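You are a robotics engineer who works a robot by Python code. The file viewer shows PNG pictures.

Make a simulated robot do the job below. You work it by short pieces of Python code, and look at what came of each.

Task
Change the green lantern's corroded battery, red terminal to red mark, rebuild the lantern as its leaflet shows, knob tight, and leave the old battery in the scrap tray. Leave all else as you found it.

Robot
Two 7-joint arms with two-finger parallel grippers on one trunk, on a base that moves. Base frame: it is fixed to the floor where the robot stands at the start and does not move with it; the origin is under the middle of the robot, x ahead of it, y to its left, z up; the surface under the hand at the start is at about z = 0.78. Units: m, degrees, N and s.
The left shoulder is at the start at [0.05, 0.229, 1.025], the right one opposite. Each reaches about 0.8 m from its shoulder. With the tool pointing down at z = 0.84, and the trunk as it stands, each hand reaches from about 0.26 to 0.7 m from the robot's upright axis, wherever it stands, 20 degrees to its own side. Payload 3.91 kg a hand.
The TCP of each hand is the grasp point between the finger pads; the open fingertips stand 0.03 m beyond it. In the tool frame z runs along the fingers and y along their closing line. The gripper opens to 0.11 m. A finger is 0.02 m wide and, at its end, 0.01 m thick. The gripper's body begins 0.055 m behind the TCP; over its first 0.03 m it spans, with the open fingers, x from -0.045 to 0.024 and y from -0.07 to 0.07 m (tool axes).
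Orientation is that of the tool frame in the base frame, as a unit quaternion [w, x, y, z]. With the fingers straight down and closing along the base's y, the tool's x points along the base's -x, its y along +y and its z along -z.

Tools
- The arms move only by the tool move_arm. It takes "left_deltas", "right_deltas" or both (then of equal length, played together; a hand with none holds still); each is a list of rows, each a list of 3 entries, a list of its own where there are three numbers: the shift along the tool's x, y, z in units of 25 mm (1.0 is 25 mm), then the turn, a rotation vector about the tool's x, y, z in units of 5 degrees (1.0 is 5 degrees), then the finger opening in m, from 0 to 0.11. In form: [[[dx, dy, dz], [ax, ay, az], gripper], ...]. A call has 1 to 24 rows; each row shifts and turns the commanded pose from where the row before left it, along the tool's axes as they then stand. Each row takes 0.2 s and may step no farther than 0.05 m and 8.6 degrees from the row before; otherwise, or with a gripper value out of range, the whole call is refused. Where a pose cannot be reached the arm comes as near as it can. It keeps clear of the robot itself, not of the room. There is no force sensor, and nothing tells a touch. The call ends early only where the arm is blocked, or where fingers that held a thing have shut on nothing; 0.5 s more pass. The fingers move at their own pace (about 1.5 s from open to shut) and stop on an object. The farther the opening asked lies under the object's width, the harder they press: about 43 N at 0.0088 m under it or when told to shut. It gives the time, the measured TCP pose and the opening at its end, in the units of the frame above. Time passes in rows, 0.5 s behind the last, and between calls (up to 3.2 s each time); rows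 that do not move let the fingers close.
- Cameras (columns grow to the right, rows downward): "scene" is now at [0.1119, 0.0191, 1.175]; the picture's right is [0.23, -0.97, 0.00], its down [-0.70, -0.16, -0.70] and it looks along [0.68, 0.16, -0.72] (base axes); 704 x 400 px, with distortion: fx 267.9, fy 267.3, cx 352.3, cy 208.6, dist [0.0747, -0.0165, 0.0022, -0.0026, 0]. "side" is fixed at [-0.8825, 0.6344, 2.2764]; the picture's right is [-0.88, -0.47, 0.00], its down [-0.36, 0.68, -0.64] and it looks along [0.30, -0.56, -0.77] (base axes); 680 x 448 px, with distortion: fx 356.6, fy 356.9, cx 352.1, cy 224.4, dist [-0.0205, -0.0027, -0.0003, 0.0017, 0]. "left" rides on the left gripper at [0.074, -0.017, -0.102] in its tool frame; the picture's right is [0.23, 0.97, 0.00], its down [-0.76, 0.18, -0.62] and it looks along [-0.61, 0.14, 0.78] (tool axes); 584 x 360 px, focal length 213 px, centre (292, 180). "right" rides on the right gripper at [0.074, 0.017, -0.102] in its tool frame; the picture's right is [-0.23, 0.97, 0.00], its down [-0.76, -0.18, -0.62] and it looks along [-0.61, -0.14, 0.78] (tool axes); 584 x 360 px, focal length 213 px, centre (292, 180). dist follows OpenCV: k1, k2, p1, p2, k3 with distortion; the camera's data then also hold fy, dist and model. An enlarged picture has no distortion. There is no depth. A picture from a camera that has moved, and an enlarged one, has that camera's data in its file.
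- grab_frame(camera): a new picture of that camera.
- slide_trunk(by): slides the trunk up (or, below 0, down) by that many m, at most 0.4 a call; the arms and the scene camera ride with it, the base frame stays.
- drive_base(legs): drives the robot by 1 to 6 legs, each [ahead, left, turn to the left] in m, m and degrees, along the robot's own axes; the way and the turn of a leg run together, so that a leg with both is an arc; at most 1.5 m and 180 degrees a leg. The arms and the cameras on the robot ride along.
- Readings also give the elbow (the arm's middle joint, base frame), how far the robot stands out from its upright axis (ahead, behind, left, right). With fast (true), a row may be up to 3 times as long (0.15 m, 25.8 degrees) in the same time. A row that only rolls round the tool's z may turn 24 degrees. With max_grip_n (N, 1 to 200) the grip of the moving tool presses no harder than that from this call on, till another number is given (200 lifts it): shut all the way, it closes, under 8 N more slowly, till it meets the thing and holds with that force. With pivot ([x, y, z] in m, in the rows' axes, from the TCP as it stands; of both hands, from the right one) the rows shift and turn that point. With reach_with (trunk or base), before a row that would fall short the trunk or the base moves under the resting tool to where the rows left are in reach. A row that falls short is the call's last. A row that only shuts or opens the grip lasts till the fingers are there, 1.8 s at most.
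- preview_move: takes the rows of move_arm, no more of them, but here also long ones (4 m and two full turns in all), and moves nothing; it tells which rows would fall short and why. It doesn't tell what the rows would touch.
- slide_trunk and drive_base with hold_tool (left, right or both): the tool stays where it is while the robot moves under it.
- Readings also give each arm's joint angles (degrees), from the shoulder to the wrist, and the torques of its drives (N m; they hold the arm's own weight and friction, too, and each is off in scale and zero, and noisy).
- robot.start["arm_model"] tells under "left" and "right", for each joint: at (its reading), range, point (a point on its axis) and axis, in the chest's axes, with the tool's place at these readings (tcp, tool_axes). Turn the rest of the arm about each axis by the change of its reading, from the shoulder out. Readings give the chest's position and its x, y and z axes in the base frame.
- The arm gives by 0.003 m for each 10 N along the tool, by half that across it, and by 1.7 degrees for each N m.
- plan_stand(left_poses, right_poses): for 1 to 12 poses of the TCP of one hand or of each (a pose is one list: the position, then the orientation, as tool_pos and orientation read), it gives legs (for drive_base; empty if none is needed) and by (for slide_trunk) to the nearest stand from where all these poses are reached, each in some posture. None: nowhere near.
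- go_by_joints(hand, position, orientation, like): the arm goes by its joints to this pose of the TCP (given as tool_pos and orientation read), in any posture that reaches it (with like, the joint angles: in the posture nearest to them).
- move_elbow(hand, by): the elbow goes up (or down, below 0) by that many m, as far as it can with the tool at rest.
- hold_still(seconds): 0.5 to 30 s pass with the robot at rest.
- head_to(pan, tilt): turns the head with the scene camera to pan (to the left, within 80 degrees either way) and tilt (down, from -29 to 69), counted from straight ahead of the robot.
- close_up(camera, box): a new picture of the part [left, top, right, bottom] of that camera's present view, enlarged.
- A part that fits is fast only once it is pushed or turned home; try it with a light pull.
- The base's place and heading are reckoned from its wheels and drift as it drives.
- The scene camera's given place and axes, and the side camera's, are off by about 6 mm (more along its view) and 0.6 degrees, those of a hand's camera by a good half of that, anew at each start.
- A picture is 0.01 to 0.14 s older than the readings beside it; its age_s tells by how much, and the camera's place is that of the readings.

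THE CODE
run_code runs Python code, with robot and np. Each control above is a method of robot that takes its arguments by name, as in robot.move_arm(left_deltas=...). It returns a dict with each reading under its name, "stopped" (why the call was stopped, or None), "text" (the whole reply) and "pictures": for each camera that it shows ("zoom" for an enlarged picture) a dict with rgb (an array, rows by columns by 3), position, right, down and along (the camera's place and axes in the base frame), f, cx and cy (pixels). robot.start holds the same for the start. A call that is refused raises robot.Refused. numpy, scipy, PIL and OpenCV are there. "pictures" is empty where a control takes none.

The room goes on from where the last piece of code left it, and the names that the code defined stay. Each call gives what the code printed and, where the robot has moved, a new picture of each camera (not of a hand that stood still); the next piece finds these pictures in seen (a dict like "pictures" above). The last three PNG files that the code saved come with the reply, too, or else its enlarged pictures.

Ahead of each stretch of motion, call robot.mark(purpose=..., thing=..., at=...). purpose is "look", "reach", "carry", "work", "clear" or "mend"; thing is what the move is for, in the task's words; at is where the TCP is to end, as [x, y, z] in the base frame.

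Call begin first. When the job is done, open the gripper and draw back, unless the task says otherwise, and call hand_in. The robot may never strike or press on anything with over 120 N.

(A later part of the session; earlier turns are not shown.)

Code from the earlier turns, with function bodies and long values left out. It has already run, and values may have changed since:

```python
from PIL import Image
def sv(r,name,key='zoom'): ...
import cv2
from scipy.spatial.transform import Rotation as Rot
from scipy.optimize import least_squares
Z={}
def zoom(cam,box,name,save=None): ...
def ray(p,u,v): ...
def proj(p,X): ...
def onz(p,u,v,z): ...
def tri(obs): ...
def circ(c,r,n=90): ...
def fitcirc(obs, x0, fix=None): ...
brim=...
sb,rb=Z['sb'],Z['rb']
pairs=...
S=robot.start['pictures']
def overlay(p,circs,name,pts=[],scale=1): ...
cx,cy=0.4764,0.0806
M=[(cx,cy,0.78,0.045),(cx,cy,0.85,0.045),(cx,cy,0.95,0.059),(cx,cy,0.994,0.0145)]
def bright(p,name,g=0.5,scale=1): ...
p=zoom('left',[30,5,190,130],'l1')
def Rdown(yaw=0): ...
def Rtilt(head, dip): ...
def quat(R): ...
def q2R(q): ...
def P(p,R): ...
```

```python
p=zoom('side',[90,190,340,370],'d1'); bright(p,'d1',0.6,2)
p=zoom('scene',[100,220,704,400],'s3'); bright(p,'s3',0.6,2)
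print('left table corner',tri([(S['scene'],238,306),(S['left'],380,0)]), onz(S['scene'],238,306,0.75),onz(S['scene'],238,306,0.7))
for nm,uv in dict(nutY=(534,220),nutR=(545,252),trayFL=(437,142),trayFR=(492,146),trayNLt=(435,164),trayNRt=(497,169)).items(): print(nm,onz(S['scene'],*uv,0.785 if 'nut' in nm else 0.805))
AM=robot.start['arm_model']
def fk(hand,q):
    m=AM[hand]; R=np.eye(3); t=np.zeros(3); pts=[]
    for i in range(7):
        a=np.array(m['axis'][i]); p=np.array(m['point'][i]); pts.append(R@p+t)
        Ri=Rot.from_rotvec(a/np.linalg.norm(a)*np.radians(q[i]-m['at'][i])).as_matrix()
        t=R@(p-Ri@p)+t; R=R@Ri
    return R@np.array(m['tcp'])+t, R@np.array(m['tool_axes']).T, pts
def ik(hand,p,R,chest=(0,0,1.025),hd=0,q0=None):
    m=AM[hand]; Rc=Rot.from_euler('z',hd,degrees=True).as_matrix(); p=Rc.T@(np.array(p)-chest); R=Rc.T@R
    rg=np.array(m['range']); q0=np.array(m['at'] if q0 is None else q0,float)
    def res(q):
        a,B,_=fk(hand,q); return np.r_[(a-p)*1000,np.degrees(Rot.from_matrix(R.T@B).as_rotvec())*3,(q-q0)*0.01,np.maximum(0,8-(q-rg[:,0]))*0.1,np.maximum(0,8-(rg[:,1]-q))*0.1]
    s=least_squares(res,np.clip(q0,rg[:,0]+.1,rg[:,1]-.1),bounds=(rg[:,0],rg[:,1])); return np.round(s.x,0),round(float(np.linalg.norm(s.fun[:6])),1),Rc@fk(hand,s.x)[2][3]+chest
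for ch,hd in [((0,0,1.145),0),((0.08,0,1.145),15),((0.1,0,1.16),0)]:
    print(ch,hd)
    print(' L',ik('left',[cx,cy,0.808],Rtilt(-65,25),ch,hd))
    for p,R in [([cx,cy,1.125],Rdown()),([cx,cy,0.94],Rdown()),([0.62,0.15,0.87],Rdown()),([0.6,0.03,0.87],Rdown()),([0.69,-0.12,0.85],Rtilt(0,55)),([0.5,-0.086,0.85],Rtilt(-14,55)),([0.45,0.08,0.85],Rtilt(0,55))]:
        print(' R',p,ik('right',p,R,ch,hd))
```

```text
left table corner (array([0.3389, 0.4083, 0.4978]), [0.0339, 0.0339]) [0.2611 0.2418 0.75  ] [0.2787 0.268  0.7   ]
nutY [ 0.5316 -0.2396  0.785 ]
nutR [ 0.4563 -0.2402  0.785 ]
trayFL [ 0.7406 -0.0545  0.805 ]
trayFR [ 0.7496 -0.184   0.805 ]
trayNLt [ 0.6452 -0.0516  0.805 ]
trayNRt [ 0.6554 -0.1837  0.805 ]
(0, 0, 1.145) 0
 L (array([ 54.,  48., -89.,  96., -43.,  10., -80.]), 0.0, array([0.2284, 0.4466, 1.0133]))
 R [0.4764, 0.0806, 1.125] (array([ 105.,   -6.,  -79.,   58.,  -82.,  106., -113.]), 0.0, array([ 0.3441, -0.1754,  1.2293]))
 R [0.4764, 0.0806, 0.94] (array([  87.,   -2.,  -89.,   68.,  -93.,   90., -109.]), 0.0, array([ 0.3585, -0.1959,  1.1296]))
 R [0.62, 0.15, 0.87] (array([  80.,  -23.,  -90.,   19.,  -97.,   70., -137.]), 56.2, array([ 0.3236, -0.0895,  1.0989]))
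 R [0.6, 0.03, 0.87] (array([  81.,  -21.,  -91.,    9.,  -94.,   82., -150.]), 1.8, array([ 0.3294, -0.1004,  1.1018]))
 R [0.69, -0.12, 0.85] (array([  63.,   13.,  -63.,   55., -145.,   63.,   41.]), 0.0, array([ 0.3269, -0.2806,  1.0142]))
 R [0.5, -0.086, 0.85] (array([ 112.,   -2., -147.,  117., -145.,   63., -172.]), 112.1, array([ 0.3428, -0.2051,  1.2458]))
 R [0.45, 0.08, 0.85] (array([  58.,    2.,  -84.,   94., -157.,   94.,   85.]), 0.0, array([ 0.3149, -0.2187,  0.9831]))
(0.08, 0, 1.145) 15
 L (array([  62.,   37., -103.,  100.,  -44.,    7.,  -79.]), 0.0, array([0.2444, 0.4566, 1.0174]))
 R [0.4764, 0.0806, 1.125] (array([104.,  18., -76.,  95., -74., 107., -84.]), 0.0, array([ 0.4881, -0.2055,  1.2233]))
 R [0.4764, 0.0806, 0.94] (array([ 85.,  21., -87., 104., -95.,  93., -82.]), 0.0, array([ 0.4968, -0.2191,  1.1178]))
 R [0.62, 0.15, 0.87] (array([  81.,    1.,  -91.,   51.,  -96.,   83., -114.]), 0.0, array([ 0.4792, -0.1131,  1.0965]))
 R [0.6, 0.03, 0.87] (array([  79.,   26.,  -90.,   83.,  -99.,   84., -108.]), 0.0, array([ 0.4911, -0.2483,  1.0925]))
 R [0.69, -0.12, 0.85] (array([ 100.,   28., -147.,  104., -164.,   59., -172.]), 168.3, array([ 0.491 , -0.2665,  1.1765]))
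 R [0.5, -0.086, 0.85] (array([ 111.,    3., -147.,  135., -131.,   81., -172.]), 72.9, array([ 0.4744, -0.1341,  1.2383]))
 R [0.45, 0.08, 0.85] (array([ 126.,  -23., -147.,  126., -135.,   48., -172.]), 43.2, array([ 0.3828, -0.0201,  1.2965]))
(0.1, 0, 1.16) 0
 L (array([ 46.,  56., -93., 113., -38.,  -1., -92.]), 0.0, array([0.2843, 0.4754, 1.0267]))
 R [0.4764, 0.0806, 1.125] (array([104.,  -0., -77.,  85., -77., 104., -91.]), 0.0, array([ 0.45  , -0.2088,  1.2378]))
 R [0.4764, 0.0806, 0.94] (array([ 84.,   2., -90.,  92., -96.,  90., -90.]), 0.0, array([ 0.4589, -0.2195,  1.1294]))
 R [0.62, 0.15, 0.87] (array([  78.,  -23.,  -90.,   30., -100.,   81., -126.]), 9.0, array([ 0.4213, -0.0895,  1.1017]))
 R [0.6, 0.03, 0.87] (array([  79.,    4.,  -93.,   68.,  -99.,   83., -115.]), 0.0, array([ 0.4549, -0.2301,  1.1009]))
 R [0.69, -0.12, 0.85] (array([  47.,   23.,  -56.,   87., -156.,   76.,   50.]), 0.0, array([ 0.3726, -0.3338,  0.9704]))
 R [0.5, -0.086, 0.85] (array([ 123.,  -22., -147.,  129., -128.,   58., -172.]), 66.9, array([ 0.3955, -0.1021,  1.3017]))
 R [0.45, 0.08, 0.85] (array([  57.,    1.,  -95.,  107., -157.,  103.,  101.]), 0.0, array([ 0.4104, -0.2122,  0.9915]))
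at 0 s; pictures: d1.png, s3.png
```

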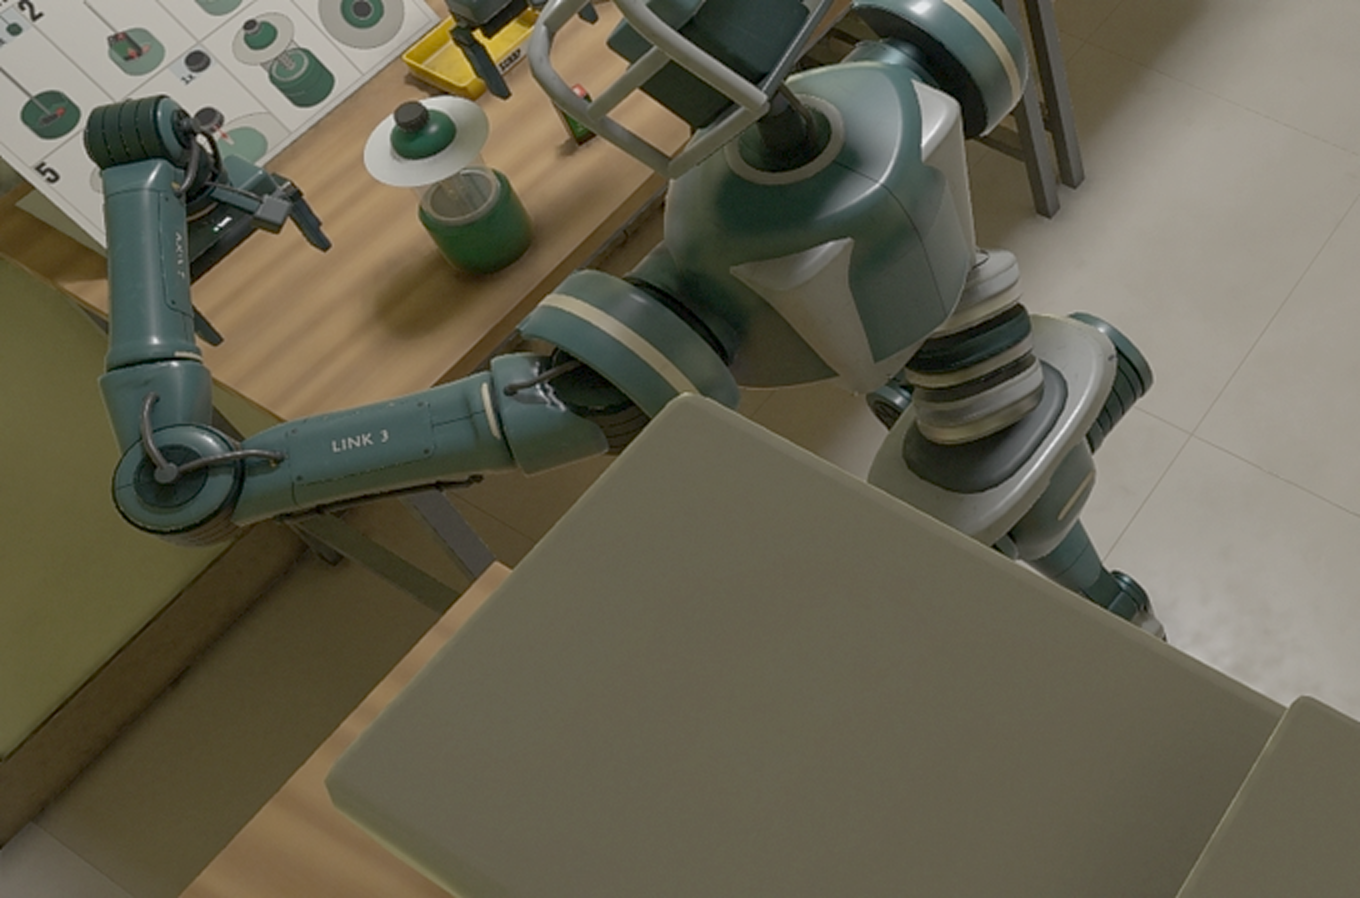

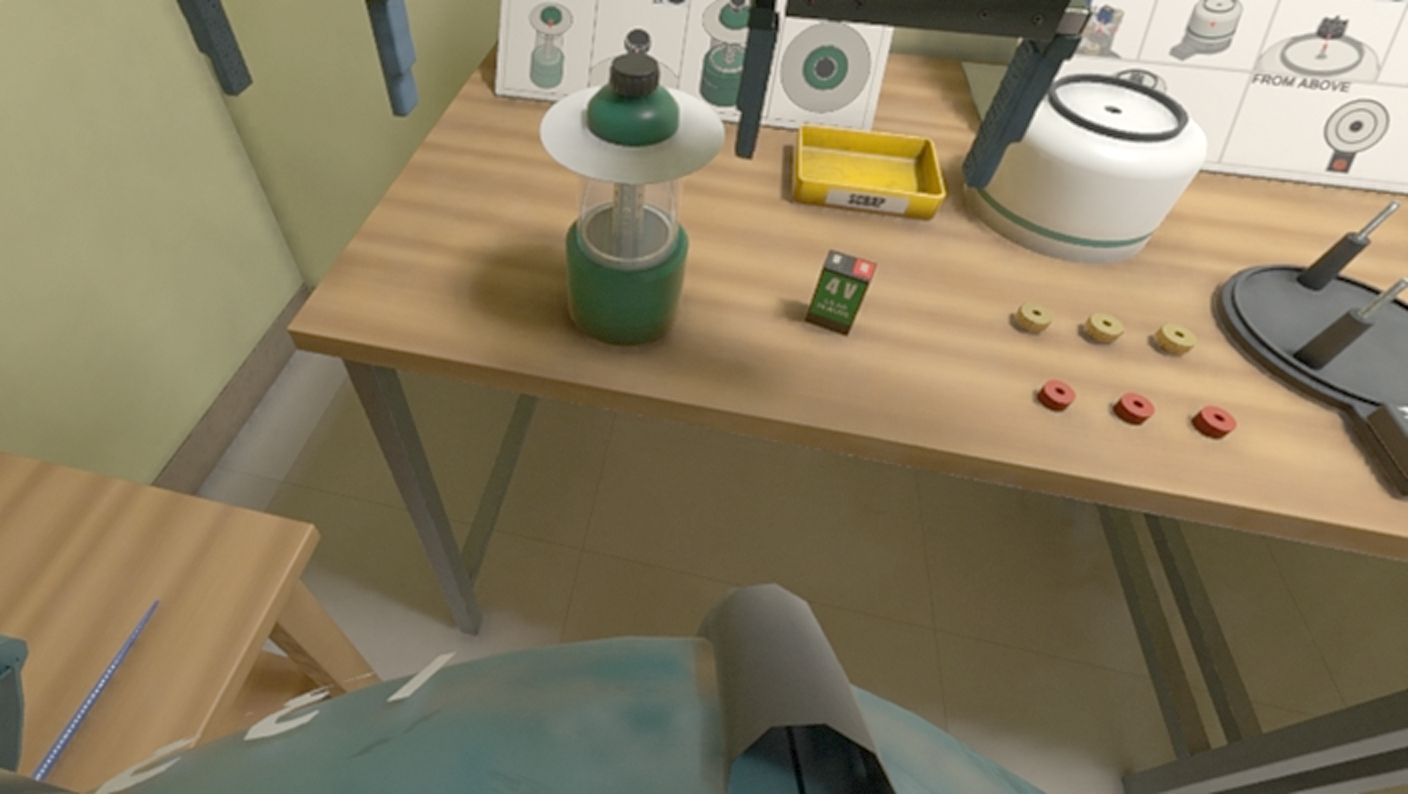

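```python
d1=Z['d1'];s3=Z['s3']
print('corner',tri([(d1,497/2,563/2),(s3,316/2,527/2)]))
for nm,uv,z in [('rwheel top',(1125,345),0.18),('rear',(1135,610),0.08),('front',(885,405),0.06)]: print(nm,onz(d1,uv[0]/2,uv[1]/2,z))
print('main leg foot',onz(s3,470/2,632/2,0), 'right leg',onz(s3,1135/2,780/2,0.0))
for z in (0.7,0.6,0.5,0.4,0.3): print(z,onz(s3,300/2,582/2,z),onz(s3,380/2,680/2,z))
def Rlean(head,th):
    # default hand (camera toward the robot), fingers leaning th degrees from straight down toward heading
    return Rot.from_euler('z',head,degrees=True).as_matrix()@Rot.from_euler('y',-th,degrees=True).as_matrix()@np.diag([-1.,1,-1])
for ch,hd in [((0,0,1.125),0),((0.08,0,1.125),0)]:
    print(ch,hd)
    print(' L',ik('left',[cx,cy+0.014,0.814],Rtilt(-95,20),ch,hd))
    for p,R in [([cx,cy,1.125],Rdown()),([cx,cy,1.125],Rlean(10,30)),([0.63,0.1,0.87],Rdown()),([0.63,0.1,0.87],Rlean(10,30)),([0.58,-0.01,0.82],Rdown()),([0.69,-0.11,0.85],Rlean(0,33)),([0.49,-0.086,0.85],Rlean(-14,33)),([0.445,0.08,0.85],Rlean(0,33)),([0.445,0.08,0.92],Rlean(-20,33))]:
        print(' R',p,ik('right',p,R,ch,hd))
```

```text
corner (array([0.3111, 0.3129, 0.6188]), [0.0041, 0.0041])
rwheel top [ 0.0957 -0.4515  0.18  ]
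rear [-0.1073 -0.1483  0.08  ]
front [ 0.4064 -0.2548  0.06  ]
main leg foot [0.4187 0.2954 0.    ] right leg [ 0.4474 -0.7073  0.    ]
0.7 [0.2399 0.2583 0.7   ] [0.1961 0.1767 0.7   ]
0.6 [0.2668 0.3087 0.6   ] [0.2138 0.2098 0.6   ]
0.5 [0.2937 0.3591 0.5   ] [0.2315 0.243  0.5   ]
0.4 [0.3207 0.4094 0.4   ] [0.2493 0.2762 0.4   ]
0.3 [0.3476 0.4598 0.3   ] [0.267  0.3094 0.3   ]
(0, 0, 1.125) 0
 L (array([ 49.,  40., -71.,  75., -41.,  58., -96.]), 0.0, array([0.2431, 0.4154, 0.9686]))
 R [0.4764, 0.0806, 1.125] (array([ 108.,   -7.,  -79.,   55.,  -80.,  107., -115.]), 0.0, array([ 0.3387, -0.1705,  1.2235]))
 R [0.4764, 0.0806, 1.125] (array([ 108.,    3.,  -81.,   86., -101.,   93., -108.]), 0.0, array([ 0.3439, -0.227 ,  1.2255]))
 R [0.63, 0.1, 0.87] (array([  83.,  -23.,  -90.,   13.,  -95.,   75., -144.]), 40.3, array([ 0.3254, -0.0895,  1.0913]))
 R [0.63, 0.1, 0.87] (array([  83.,  -12.,  -99.,   41., -112.,   59., -128.]), 0.0, array([ 0.3461, -0.1432,  1.0869]))
 R [0.58, -0.01, 0.82] (array([  79.,   -2.,  -92.,   41.,  -96.,   80., -136.]), 0.0, array([ 0.353 , -0.1997,  1.0631]))
 R [0.69, -0.11, 0.85] (array([  81.,   14.,  -97.,   54., -118.,   54., -128.]), 0.0, array([ 0.3513, -0.2853,  1.075 ]))
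 R [0.49, -0.086, 0.85] (array([  78.,   27.,  -98.,  107., -137.,   85.,  -80.]), 0.0, array([ 0.3296, -0.3503,  1.0651]))
 R [0.445, 0.08, 0.85] (array([  81.,    1., -102.,   95., -134.,   84.,  -79.]), 0.0, array([ 0.3553, -0.2142,  1.0697]))
 R [0.445, 0.08, 0.92] (array([  89.,   -5.,  -98.,   91., -120.,   97.,  -64.]), 0.0, array([ 0.357 , -0.1825,  1.1194]))
(0.08, 0, 1.125) 0
 L (array([ 47.,  52., -78.,  95., -38.,  46., -98.]), 0.0, array([0.2845, 0.4609, 0.9877]))
 R [0.4764, 0.0806, 1.125] (array([107.,  -2., -75.,  77., -75., 107., -97.]), 0.0, array([ 0.4236, -0.2005,  1.2224]))
 R [0.4764, 0.0806, 1.125] (array([110.,   4., -77., 101., -98.,  99., -94.]), 0.0, array([ 0.4212, -0.2287,  1.2331]))
 R [0.63, 0.1, 0.87] (array([  83.,  -20.,  -91.,   27.,  -95.,   85., -133.]), 0.1, array([ 0.413 , -0.106 ,  1.0891]))
 R [0.63, 0.1, 0.87] (array([  84.,   -3.,  -99.,   71., -122.,   68., -108.]), 0.0, array([ 0.4365, -0.1949,  1.0885]))
 R [0.58, -0.01, 0.82] (array([  78.,   11.,  -93.,   73., -100.,   81., -116.]), 0.0, array([ 0.431 , -0.2666,  1.0582]))
 R [0.69, -0.11, 0.85] (array([  80.,   26.,  -96.,   82., -129.,   63., -112.]), 0.0, array([ 0.4124, -0.3469,  1.0719]))
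 R [0.49, -0.086, 0.85] (array([  76.,   28., -100.,  122., -140.,   95.,  -69.]), 0.0, array([ 0.4037, -0.3579,  1.0546]))
 R [0.445, 0.08, 0.85] (array([  79.,   -1., -104.,  108., -135.,   94.,  -67.]), 0.0, array([ 0.4329, -0.2016,  1.0618]))
 R [0.445, 0.08, 0.92] (array([  89.,   -7.,  -97.,  103., -118.,  105.,  -51.]), 0.0, array([ 0.4348, -0.1703,  1.1146]))
at 0 s; pictures: none, as the robot has not moved
```

```python
p=zoom('side',[200,190,340,340],'d2'); q=dict(p); q['rgb']=(255*(p['rgb']/255.)**0.6).astype(np.uint8)
overlay(q,[(0,0,0,0.3)],'d2',pts=[[0,0,z] for z in np.arange(0,1.3,0.1)],scale=2)
```

```text
at 0 s; pictures: d2.png
```

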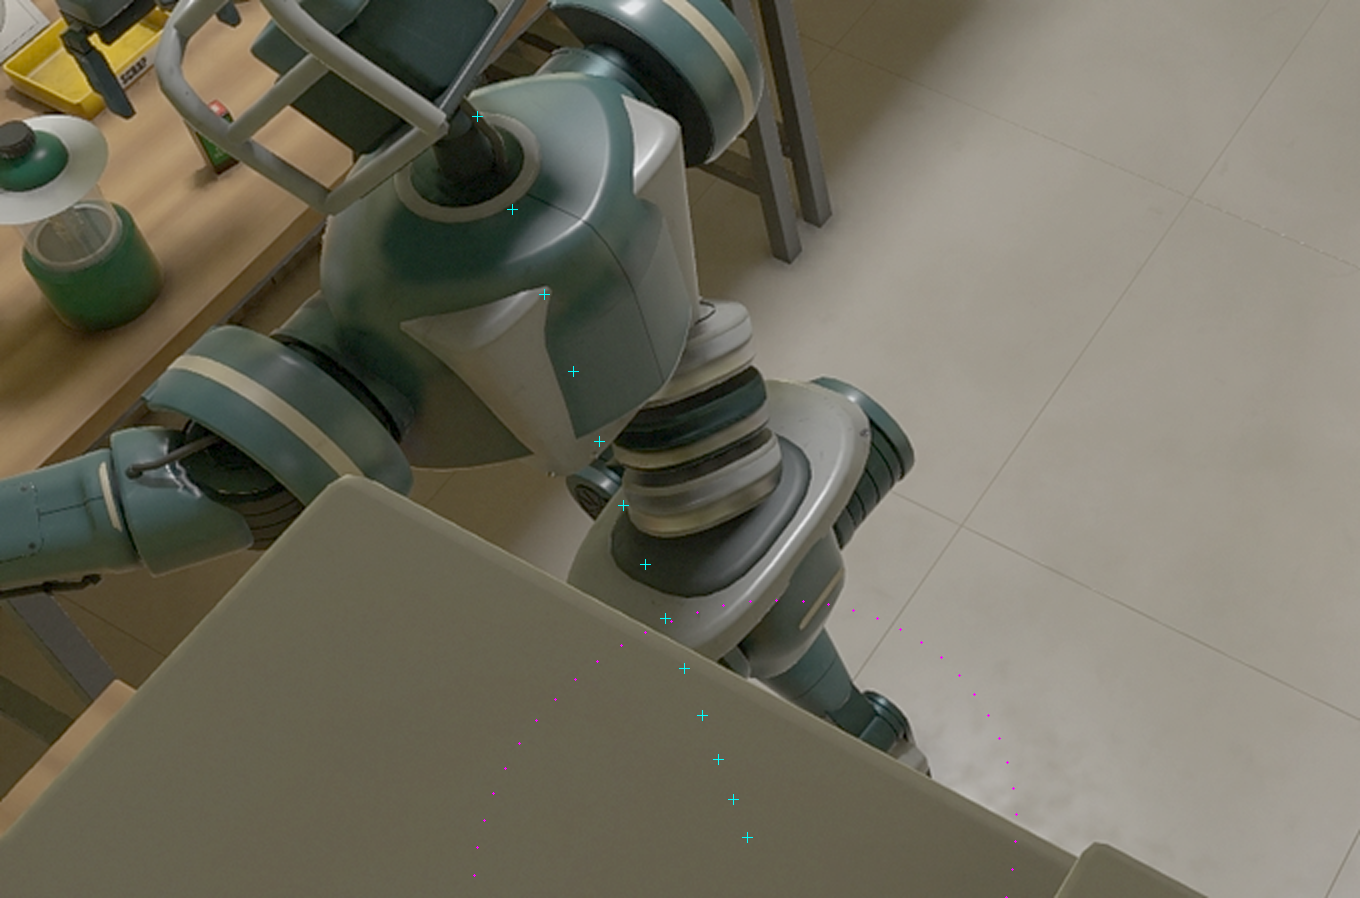

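```python
print('wall',onz(s3,200/2,497/2,0),onz(s3,290/2,340/2,0))
for ch,hd in [((0.07,0.007,1.135),12)]:
    print(ch,hd)
    for h in (-80,-95,-110): print(' L',ik('left',[cx,cy+0.014,0.814],Rtilt(h,20),ch,hd))
    for p,R in [([cx,cy,1.125],Rdown()),([cx,cy,1.01],Rdown()),([0.63,0.1,0.87],Rdown()),([0.67,0.04,0.87],Rdown()),([0.61,0.13,0.87],Rdown()),([0.58,-0.01,0.82],Rdown()),([0.69,-0.11,0.85],Rlean(0,33)),([0.49,-0.086,0.85],Rlean(-14,33)),([0.49,-0.086,0.92],Rlean(-14,33)),([0.445,0.08,0.85],Rlean(0,33)),([0.445,0.08,0.92],Rlean(-20,33))]:
        print(' R',p,ik('right',p,R,ch,hd))
```

```text
wall [0.5286 0.879  0.    ] [0.9184 0.9204 0.    ]
(0.07, 0.007, 1.135) 12
 L (array([ 46.,  38., -77.,  92., -50.,  37., -86.]), 0.0, array([0.2195, 0.4513, 0.9605]))
 L (array([ 49.,  31., -74.,  80., -49.,  57., -93.]), 0.0, array([0.2464, 0.427 , 0.9578]))
 L (array([  52.,   23.,  -74.,   66.,  -49.,   76., -100.]), 0.0, array([0.2788, 0.3924, 0.96  ]))
 R [0.4764, 0.0806, 1.125] (array([106.,  15., -76.,  90., -74., 107., -88.]), 0.0, array([ 0.4647, -0.205 ,  1.2219]))
 R [0.4764, 0.0806, 1.01] (array([ 93.,  17., -82.,  99., -86.,  99., -86.]), 0.0, array([ 0.4764, -0.2165,  1.1538]))
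 R [0.63, 0.1, 0.87] (array([  82.,    5.,  -90.,   54.,  -96.,   84., -119.]), 0.0, array([ 0.4692, -0.152 ,  1.0914]))
 R [0.67, 0.04, 0.87] (array([  82.,   12.,  -90.,   52.,  -95.,   84., -127.]), 0.0, array([ 0.4734, -0.1851,  1.0925]))
 R [0.61, 0.13, 0.87] (array([  82.,    2.,  -91.,   54.,  -96.,   84., -115.]), 0.0, array([ 0.4646, -0.1313,  1.0911]))
 R [0.58, -0.01, 0.82] (array([  76.,   29.,  -92.,   86., -102.,   80., -110.]), 0.0, array([ 0.46  , -0.2801,  1.0649]))
 R [0.69, -0.11, 0.85] (array([  77.,   45.,  -94.,   93., -133.,   64., -107.]), 0.0, array([ 0.432 , -0.3581,  1.0797]))
 R [0.49, -0.086, 0.85] (array([  73.,   44., -100.,  130., -144.,   96.,  -64.]), 0.0, array([ 0.4294, -0.3545,  1.0609]))
 R [0.49, -0.086, 0.92] (array([  81.,   45.,  -94.,  135., -132.,  102.,  -66.]), 0.0, array([ 0.4351, -0.3577,  1.0964]))
 R [0.445, 0.08, 0.85] (array([  76.,   12., -103.,  116., -138.,   98.,  -61.]), 0.0, array([ 0.467 , -0.1888,  1.0586]))
 R [0.445, 0.08, 0.92] (array([  88.,    6.,  -99.,  112., -117.,  107.,  -43.]), 0.0, array([ 0.4725, -0.155 ,  1.1209]))
at 0 s; pictures: none, as the robot has not moved
```

```python
robot.mark(purpose="reach",thing="green lantern",at=[0.50,0.045,1.105])
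r=robot.slide_trunk(by=0.11); print(r['stopped'])
r=robot.drive_base(legs=[[0.06,0,12]]); print(r['text']); last=r
```

```text
None
time: 3.4
left_tool_pos: [0.4444, 0.3769, 1.094]
left_orientation: [0.0, -0.105, 0.994, 0.0]
left_opening: 0.1102
left_joint angles: [99.0, 53.4, -74.8, 96.6, -81.6, 111.5, -134.4]
left_joint torques: [11.75, -2.32, 5.68, -0.92, -0.03, 0.05, -0.04]
left_elbow: [0.1996, 0.5148, 1.1726]
right_tool_pos: [0.5006, 0.045, 1.1044]
right_orientation: [0.0, -0.105, 0.995, 0.0]
right_opening: 0.1098
right_joint angles: [101.5, 20.9, -75.7, 90.9, -78.4, 108.0, -106.7]
right_joint torques: [13.49, 0.62, 5.04, -0.05, 0.08, 0.06, 0.06]
right_elbow: [0.4574, -0.2361, 1.1994]
trunk travel left (down, up): [-0.355, 0.148]
robot x, y, heading: [0.0586, 0.0052, 12.2]
stands out: [0.504, 0.295, 0.535, 0.386]
chest position: [0.0573, 0.0069, 1.1356]
chest axes: [[0.978, 0.2088, -0.0002], [-0.2088, 0.978, -0.0002], [0.0001, 0.0002, 1.0]]
head pan, tilt: [13.0, 45.7]
at 3 s; pictures: scene, right, left, side
```

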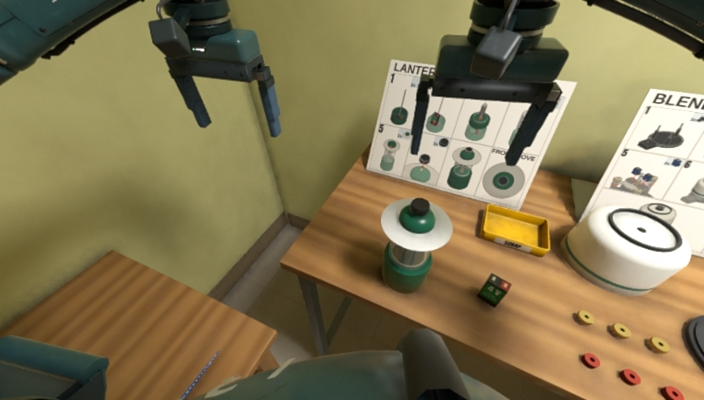

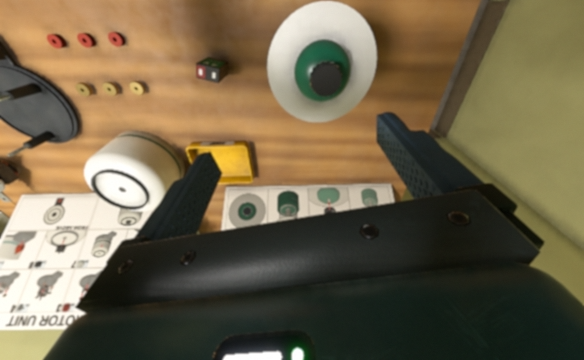

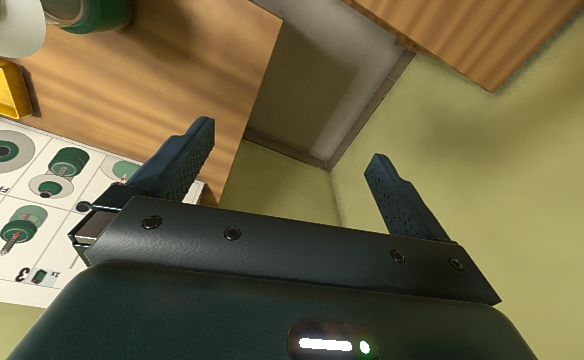

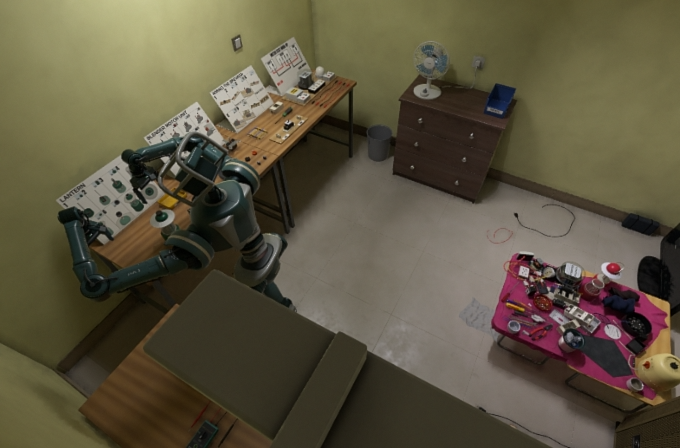

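```python
zoom('right',[255,0,390,128],'r1'); zoom('scene',[365,190,475,300],'s4'); zoom('right',[40,20,240,110],'r1n'); zoom('scene',[470,260,680,400],'s4n');zoom('left',[0,0,160,100],'l2')
zoom('scene',[478,268,512,310],'s4b'); zoom('right',[185,50,240,90],'r1b')
p=zoom('scene',[375,130,490,195],'leaf'); bright(p,'leaf',0.8,1.5)
bright(Z['r1'],'r1',0.7,2); bright(Z['s4'],'s4',0.7,2)
CMD={h:[np.array(last[h+'_tool_pos']),q2R(last[h+'_orientation']),0.11] for h in('left','right')}
LOG=[]
from scipy.spatial.transform import Slerp
def rows_from(hand,poses,start=None):
    p,R,g=start or CMD[hand]; rows=[]
    for p2,R2,g2 in poses:
        d=R.T@(np.array(p2)-p)/0.025; w=np.degrees(Rot.from_matrix(R.T@R2).as_rotvec())/5
        rows.append([[round(float(x),5) for x in d],[round(float(x),5) for x in w],round(float(g2),4)]); p,R=np.array(p2),R2
    return rows
def path(hand,wps,step=0.03,astep=8.0,n=None,blend=0.03,ease=True,start=None):
    # wps: list of (p,R,g); None keeps the value. Corners are rounded, ends eased.
    p,R,g=start or CMD[hand]; Ps=[np.array(p,float)];Rs=[R];Gs=[g]
    for a,b,c in wps:
        Ps.append(Ps[-1] if a is None else np.array(a,float)); Rs.append(Rs[-1] if b is None else b); Gs.append(Gs[-1] if c is None else c)
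    L=[max(np.linalg.norm(Ps[i+1]-Ps[i])/step,np.degrees(Rot.from_matrix(Rs[i].T@Rs[i+1]).magnitude())/astep,1e-3) for i in range(len(wps))]
    T=np.r_[0,np.cumsum(L)]; sl=Slerp(T,Rot.from_matrix(np.array(Rs))); PA=np.array(Ps)
    lin=lambda t: np.array([np.interp(t,T,PA[:,k]) for k in range(3)])
    def pos(t):
        for i in range(1,len(T)-1):
            da=np.linalg.norm(PA[i]-PA[i-1]); db=np.linalg.norm(PA[i+1]-PA[i])
            if da<1e-6 or db<1e-6 or blend<=0: continue
            ta=T[i]-L[i-1]*min(0.5,blend/da); tb=T[i]+L[i]*min(0.5,blend/db)
            if ta<t<tb:
                s=(t-ta)/(tb-ta); return (1-s)**2*lin(ta)+2*s*(1-s)*PA[i]+s*s*lin(tb)
        return lin(t)
    e=ease if isinstance(ease,tuple) else (ease,ease)
    if n is None: n=max(1,int(np.ceil(T[-1]+0.5*e[0]+0.5*e[1]-1e-6)))
    w=np.ones(n)
    if n>1:
        if e[0]: w[0]=0.5
        if e[1]: w[-1]=0.5
    ts=np.minimum(np.cumsum(w)/w.sum()*T[-1],T[-1])
    return [(pos(t),sl(t).as_matrix(),Gs[min(len(Gs)-1,int(np.searchsorted(T,t-1e-9)))]) for t in ts]
def status(r,hands=('left','right')):
    for h in hands:
        e=np.degrees(Rot.from_matrix(q2R(r[h+'_orientation'])@CMD[h][1].T).as_rotvec())
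        print(h,'pos',r[h+'_tool_pos'],'err mm',np.round((np.array(r[h+'_tool_pos'])-CMD[h][0])*1000,1),'deg',np.round(e,1),'open',r[h+'_opening'],'\n   q',r[h+'_joint angles'],'tau',r[h+'_joint torques'])
    print('t',r['time'],'stopped',r['stopped'],'chest',r['chest position'])
def play(left=None,right=None,preview=False,**kw):
    global last
    d={k:list(v) for k,v in(('left',left),('right',right)) if v}
    n=max(len(v) for v in d.values())
    for v in d.values(): v+= [v[-1]]*(n-len(v))
    args={h+'_deltas':rows_from(h,v) for h,v in d.items()}
    if preview:
        r=robot.preview_move(**args); print(n,'rows:',r['text']); return r
    r=robot.move_arm(**args,**kw); last=r
    for h,v in d.items(): CMD[h]=[np.array(v[-1][0]),v[-1][1],v[-1][2]]
    LOG.append(({h:[np.array(x) for x in CMD[h]] for h in CMD},{k:v for k,v in r.items() if k!='pictures'}))
    status(r)
    if r['stopped']: print(r['text'])
    return r
RL=Rtilt(-95,20); PL=np.array([cx,cy,0.809])-0.015*RL[:,2]
pre=PL+np.array([0.0087*0.85,0.085,0.02])
Lp=path('left',[([0.48,0.27,0.90],Rtilt(-95,35),None),(pre,RL,None)],step=0.035,astep=8.4)
print(len(Lp)); play(left=Lp,preview=True)
q=last['left_joint angles']
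for p_,R_,g_ in Lp[::2]: q,e,el=ik('left',p_,R_,np.array([0.058,0.006,1.135]),12.1,q); print(p_,q,e,el)
```

```text
15
15 rows: every row is in reach
[0.4461 0.3719 1.085 ] [ 103.   54.  -83.   96.  -77.  107. -132.] 0.0 [0.1988 0.5134 1.1839]
[0.4527 0.352  1.0489] [  98.   52.  -84.   91.  -71.  103. -121.] 0.0 [0.2101 0.5098 1.1671]
[0.4593 0.3322 1.0128] [  93.   51.  -85.   88.  -64.   98. -111.] 0.0 [0.2166 0.5078 1.1465]
[0.4659 0.3123 0.9767] [  87.   51.  -85.   85.  -58.   91. -103.] 0.0 [0.2183 0.5068 1.1242]
[0.4725 0.2924 0.9407] [ 80.  51. -85.  83. -51.  83. -97.] 0.0 [0.216  0.5059 1.0988]
[0.4792 0.267  0.9015] [ 72.  50. -85.  82. -45.  72. -91.] 0.0 [0.2122 0.5029 1.071 ]
[0.4827 0.2214 0.8646] [ 64.  44. -83.  78. -39.  68. -96.] 0.0 [0.224  0.4833 1.0338]
[0.485  0.1796 0.8341] [  58.   38.  -81.   73.  -36.   66. -102.] 0.0 [0.2357 0.4574 1.0003]
at 3 s; pictures: scene, side, leaf.png, r1.png, s4.png
```

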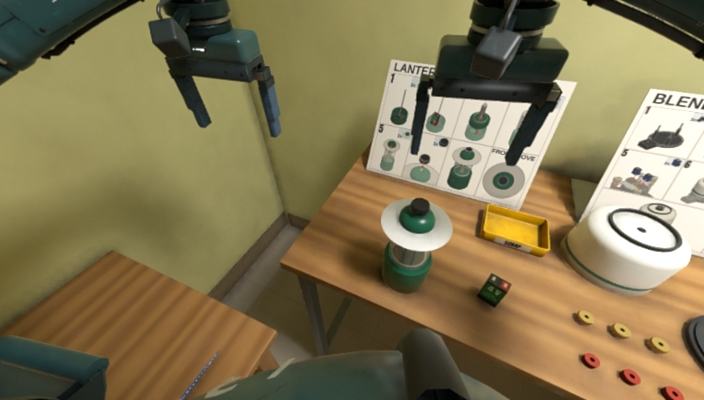

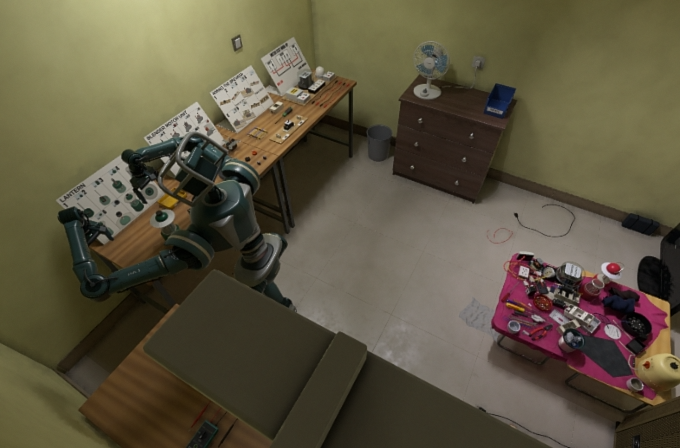

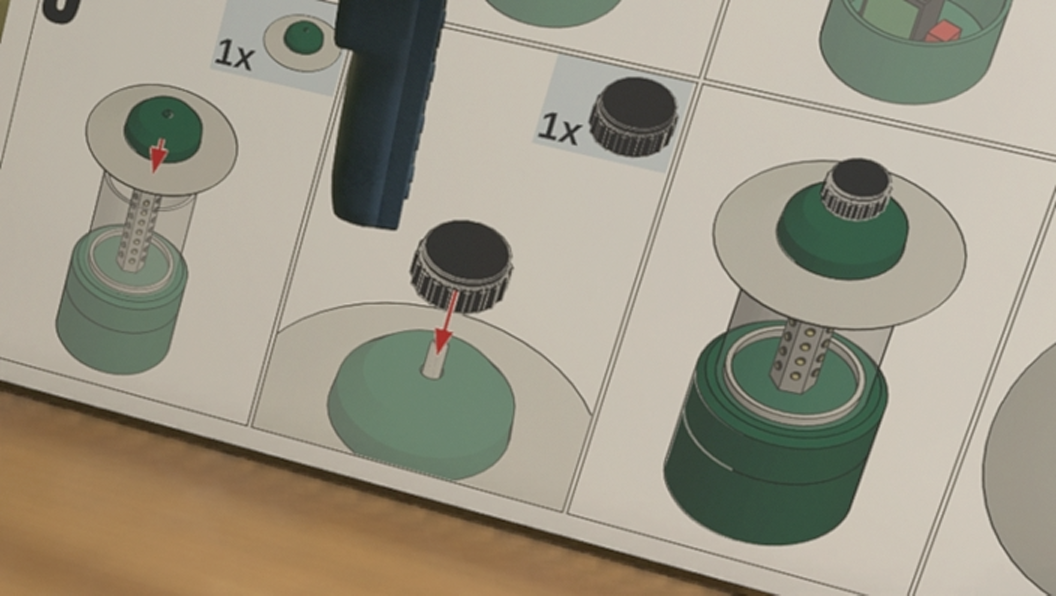

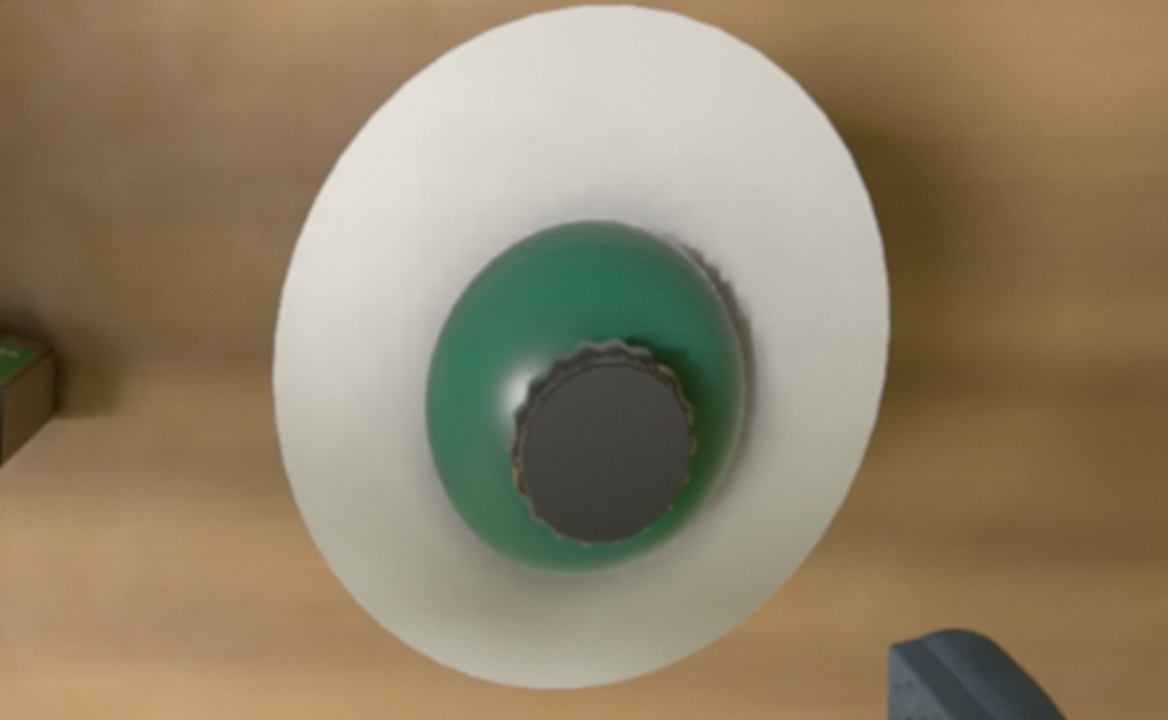

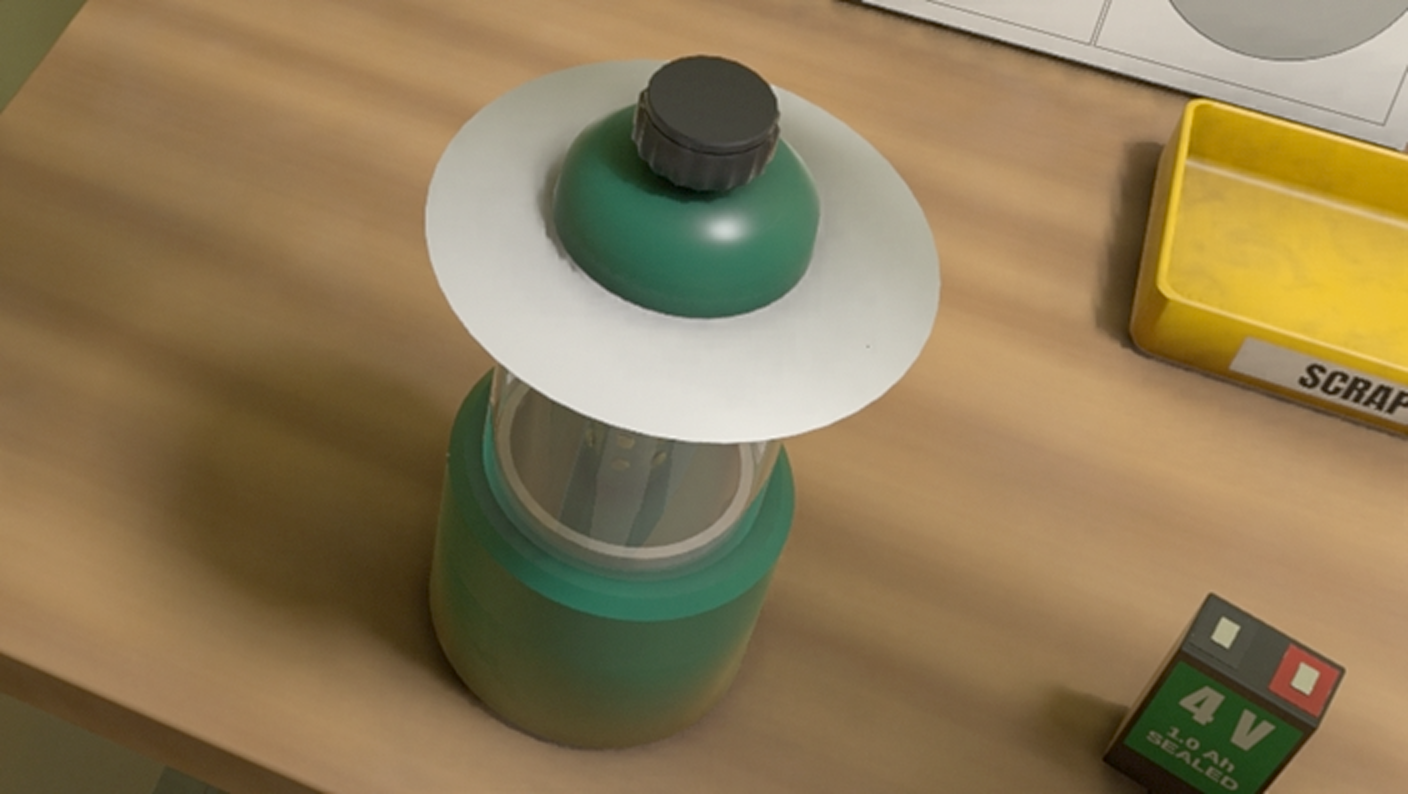

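```python
def roll(hand,deg,n=None,g=None,start=None,ease=(True,True)):
    # deg: anticlockwise seen from above for a hand that points down
    p,R,g0=start or CMD[hand]; n=n or int(np.ceil(abs(deg)/23.5+0.5*ease[0]+0.5*ease[1])); w=np.ones(n)
    if n>1:
        if ease[0]: w[0]=0.5
        if ease[1]: w[-1]=0.5
    return [(np.array(p),R@Rot.from_euler('z',-a,degrees=True).as_matrix(),g0 if g is None else g) for a in np.cumsum(w)/w.sum()*deg]
A=roll('right',-205,n=10,g=0.07,ease=(True,False))
Rp=A+path('right',[([cx,cy,1.05],Rdown(-240),0.07)],start=A[-1],astep=8.4,ease=(False,True))
Lp=path('left',[([0.48,0.27,0.90],Rtilt(-95,35),None),(pre,RL,None)],step=0.035,astep=8.4,n=len(Rp))
r=play(left=Lp,right=Rp,preview=True)
if 'every row' in r['text']:
    robot.mark(purpose="reach",thing="green lantern's base and knob",at=[float(x) for x in pre])
    play(left=Lp,right=Rp)
```

```text
17 rows: every row is in reach
left pos [0.4863, 0.178, 0.8324] err mm [ 1.3 -1.6 -1.7] deg [0.1 0.  0.2] open 0.1102 
   q [56.8, 37.9, -80.0, 73.0, -36.8, 66.3, -101.1] tau [12.93, 1.38, 5.5, 2.22, 0.67, 0.11, 0.03]
right pos [0.4762, 0.0806, 1.0493] err mm [-0.2  0.  -0.7] deg [ 0.2  0.  -0. ] open 0.0698 
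   q [124.8, 13.6, -113.3, 94.4, -56.2, 75.8, 141.4] tau [11.67, 1.53, 4.45, -2.03, 0.04, -0.06, 0.1]
t 7.3 stopped None chest [0.0576, 0.0068, 1.1356]
at 7 s; pictures: scene, right, left, side
```

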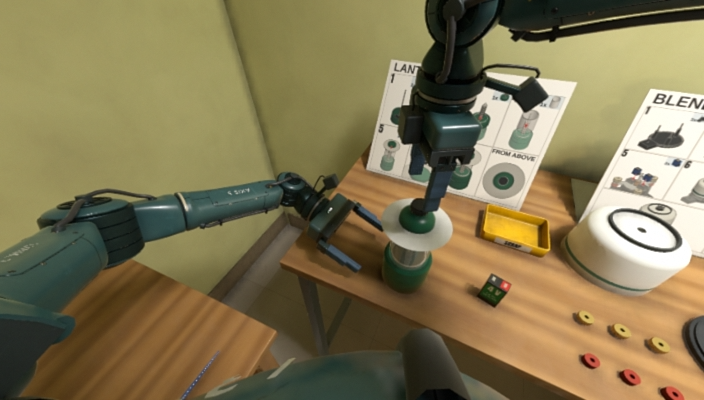

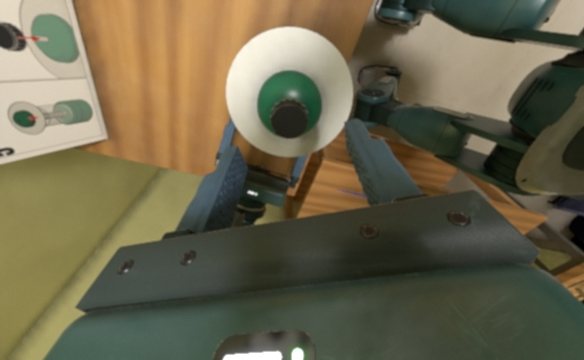

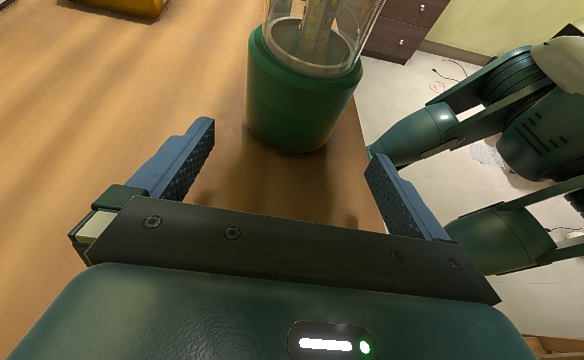

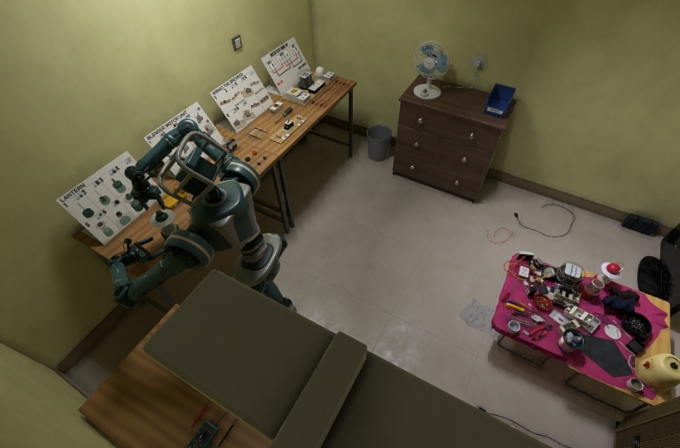

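```python
zoom('right',[215,18,365,166],'r2'); zoom('left',[225,0,385,165],'l3'); zoom('scene',[330,130,490,300],'s5')
from scipy.ndimage import map_coordinates,gaussian_filter
def edges(p,c,rad=10,angs=None,minstr=2.0,sig=1.0,chan=None):
    im=gaussian_filter((p['rgb']/255.)**0.6*255,(sig,sig,0)); out=[]
    angs=np.arange(0,360,6) if angs is None else angs
    for a in np.radians(angs):
        f=lambda a:proj(p,[c[0]+c[3]*np.cos(a),c[1]+c[3]*np.sin(a),c[2]])[0]
        q=f(a); t=f(a+0.01)-f(a-0.01); n=np.array([-t[1],t[0]])/np.linalg.norm(t)
        s=np.arange(-rad,rad+.01,0.25); Q=q+s[:,None]*n
        if Q.min()<1 or Q[:,0].max()>im.shape[1]-2 or Q[:,1].max()>im.shape[0]-2: continue
        v=np.stack([map_coordinates(im[...,k],[Q[:,1],Q[:,0]],order=3,prefilter=False) for k in range(3)],1)
        g=np.linalg.norm(np.gradient(v,0.25,axis=0),axis=1); i=g.argmax()
        if g[i]>minstr and 0<i<len(s)-1: out.append(Q[i])
    return np.array(out)
def onzv(p,uv,z):
    uv=np.atleast_2d(uv); d=np.array(p['along'])+((uv[:,0]-p['cx'])/p['f'])[:,None]*np.array(p['right'])+((uv[:,1]-p['cy'])/p['f'])[:,None]*np.array(p['down'])
    o=np.array(p['position']); return o+d*((z-o[2])/d[:,2])[:,None]
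def robustcirc(p,uv,z,tol=0.0005,r=None):
    X=onzv(p,uv,z)[:,:2]; best=None; rng=np.random.default_rng(0)
    def fit(Y):
        s=np.linalg.lstsq(np.c_[2*Y,np.ones(len(Y))],(Y**2).sum(1),rcond=None)[0]; return s[:2],np.sqrt(s[2]+s[:2]@s[:2])
    for _ in range(400):
        c,rr=fit(X[rng.choice(len(X),3,replace=False)]); m=abs(np.linalg.norm(X-c,axis=1)-rr)<tol
        if r is not None and abs(rr-r)>0.1*r: continue
        if best is None or m.sum()>best.sum(): best=m
    c,rr=fit(X[best]); return c,rr,uv[best]
def findcirc(p,c,rad=12,tol=0.0005,angs=None):
    e=edges(p,c,rad,angs); cc,rr,e=robustcirc(p,e,c[2],tol,c[3])
    e=edges(p,[*cc,c[2],rr],3,angs); return robustcirc(p,e,c[2],tol,c[3])
OBS=[]
for k in ['r0','r1','r2','l0','s2','s4','s5']:
    for nm,c,tol in(('brim',[cx,cy,0.95,0.059],0.0005),('knob',[cx,cy,0.994,0.0135],0.0003)):
        if k=='l0' and nm=='knob': continue
        c=list(c)
        if k[0]=='s': c[0]-=0.006 if nm=='brim' else 0.008; c[1]-=0.003
        cc,rr,e=findcirc(Z[k],c,16 if nm=='brim' else 10,tol); print(k,nm,cc,round(rr,4),len(e)); OBS.append((k,nm,e))
def showobs(k,scale=2):
    im=(255*(Z[k]['rgb']/255.)**0.6).astype(np.uint8); im=cv2.resize(im,None,fx=scale,fy=scale,interpolation=cv2.INTER_CUBIC)
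    for kk,nm,e in OBS:
        if kk==k:
            for u,v in (e+0.5)*scale-0.5: cv2.circle(im,(int(round(u)),int(round(v))),1,(255,0,255),-1)
    Image.fromarray(im).save('o'+k+'.png')
for k in ['r2','l3','s5']: showobs(k)
```

```text
r0 brim [0.4768 0.0803] 0.0595 39
r0 knob [0.4769 0.0807] 0.0143 42
r1 brim [0.4764 0.0781] 0.0594 57
r1 knob [0.4753 0.0784] 0.0147 39
r2 brim [0.4804 0.0756] 0.0593 59
r2 knob [0.4803 0.0753] 0.0139 49
l0 brim [0.478  0.0814] 0.0582 28
s2 brim [0.4701 0.0761] 0.0572 49
s2 knob [0.4677 0.0759] 0.0137 47
s4 brim [0.4757 0.0781] 0.058 56
s4 knob [0.4746 0.0781] 0.0138 40
s5 brim [0.4758 0.0782] 0.058 52
s5 knob [0.4748 0.0782] 0.0136 28
at 7 s; pictures: or2.png, ol3.png, os5.png
```

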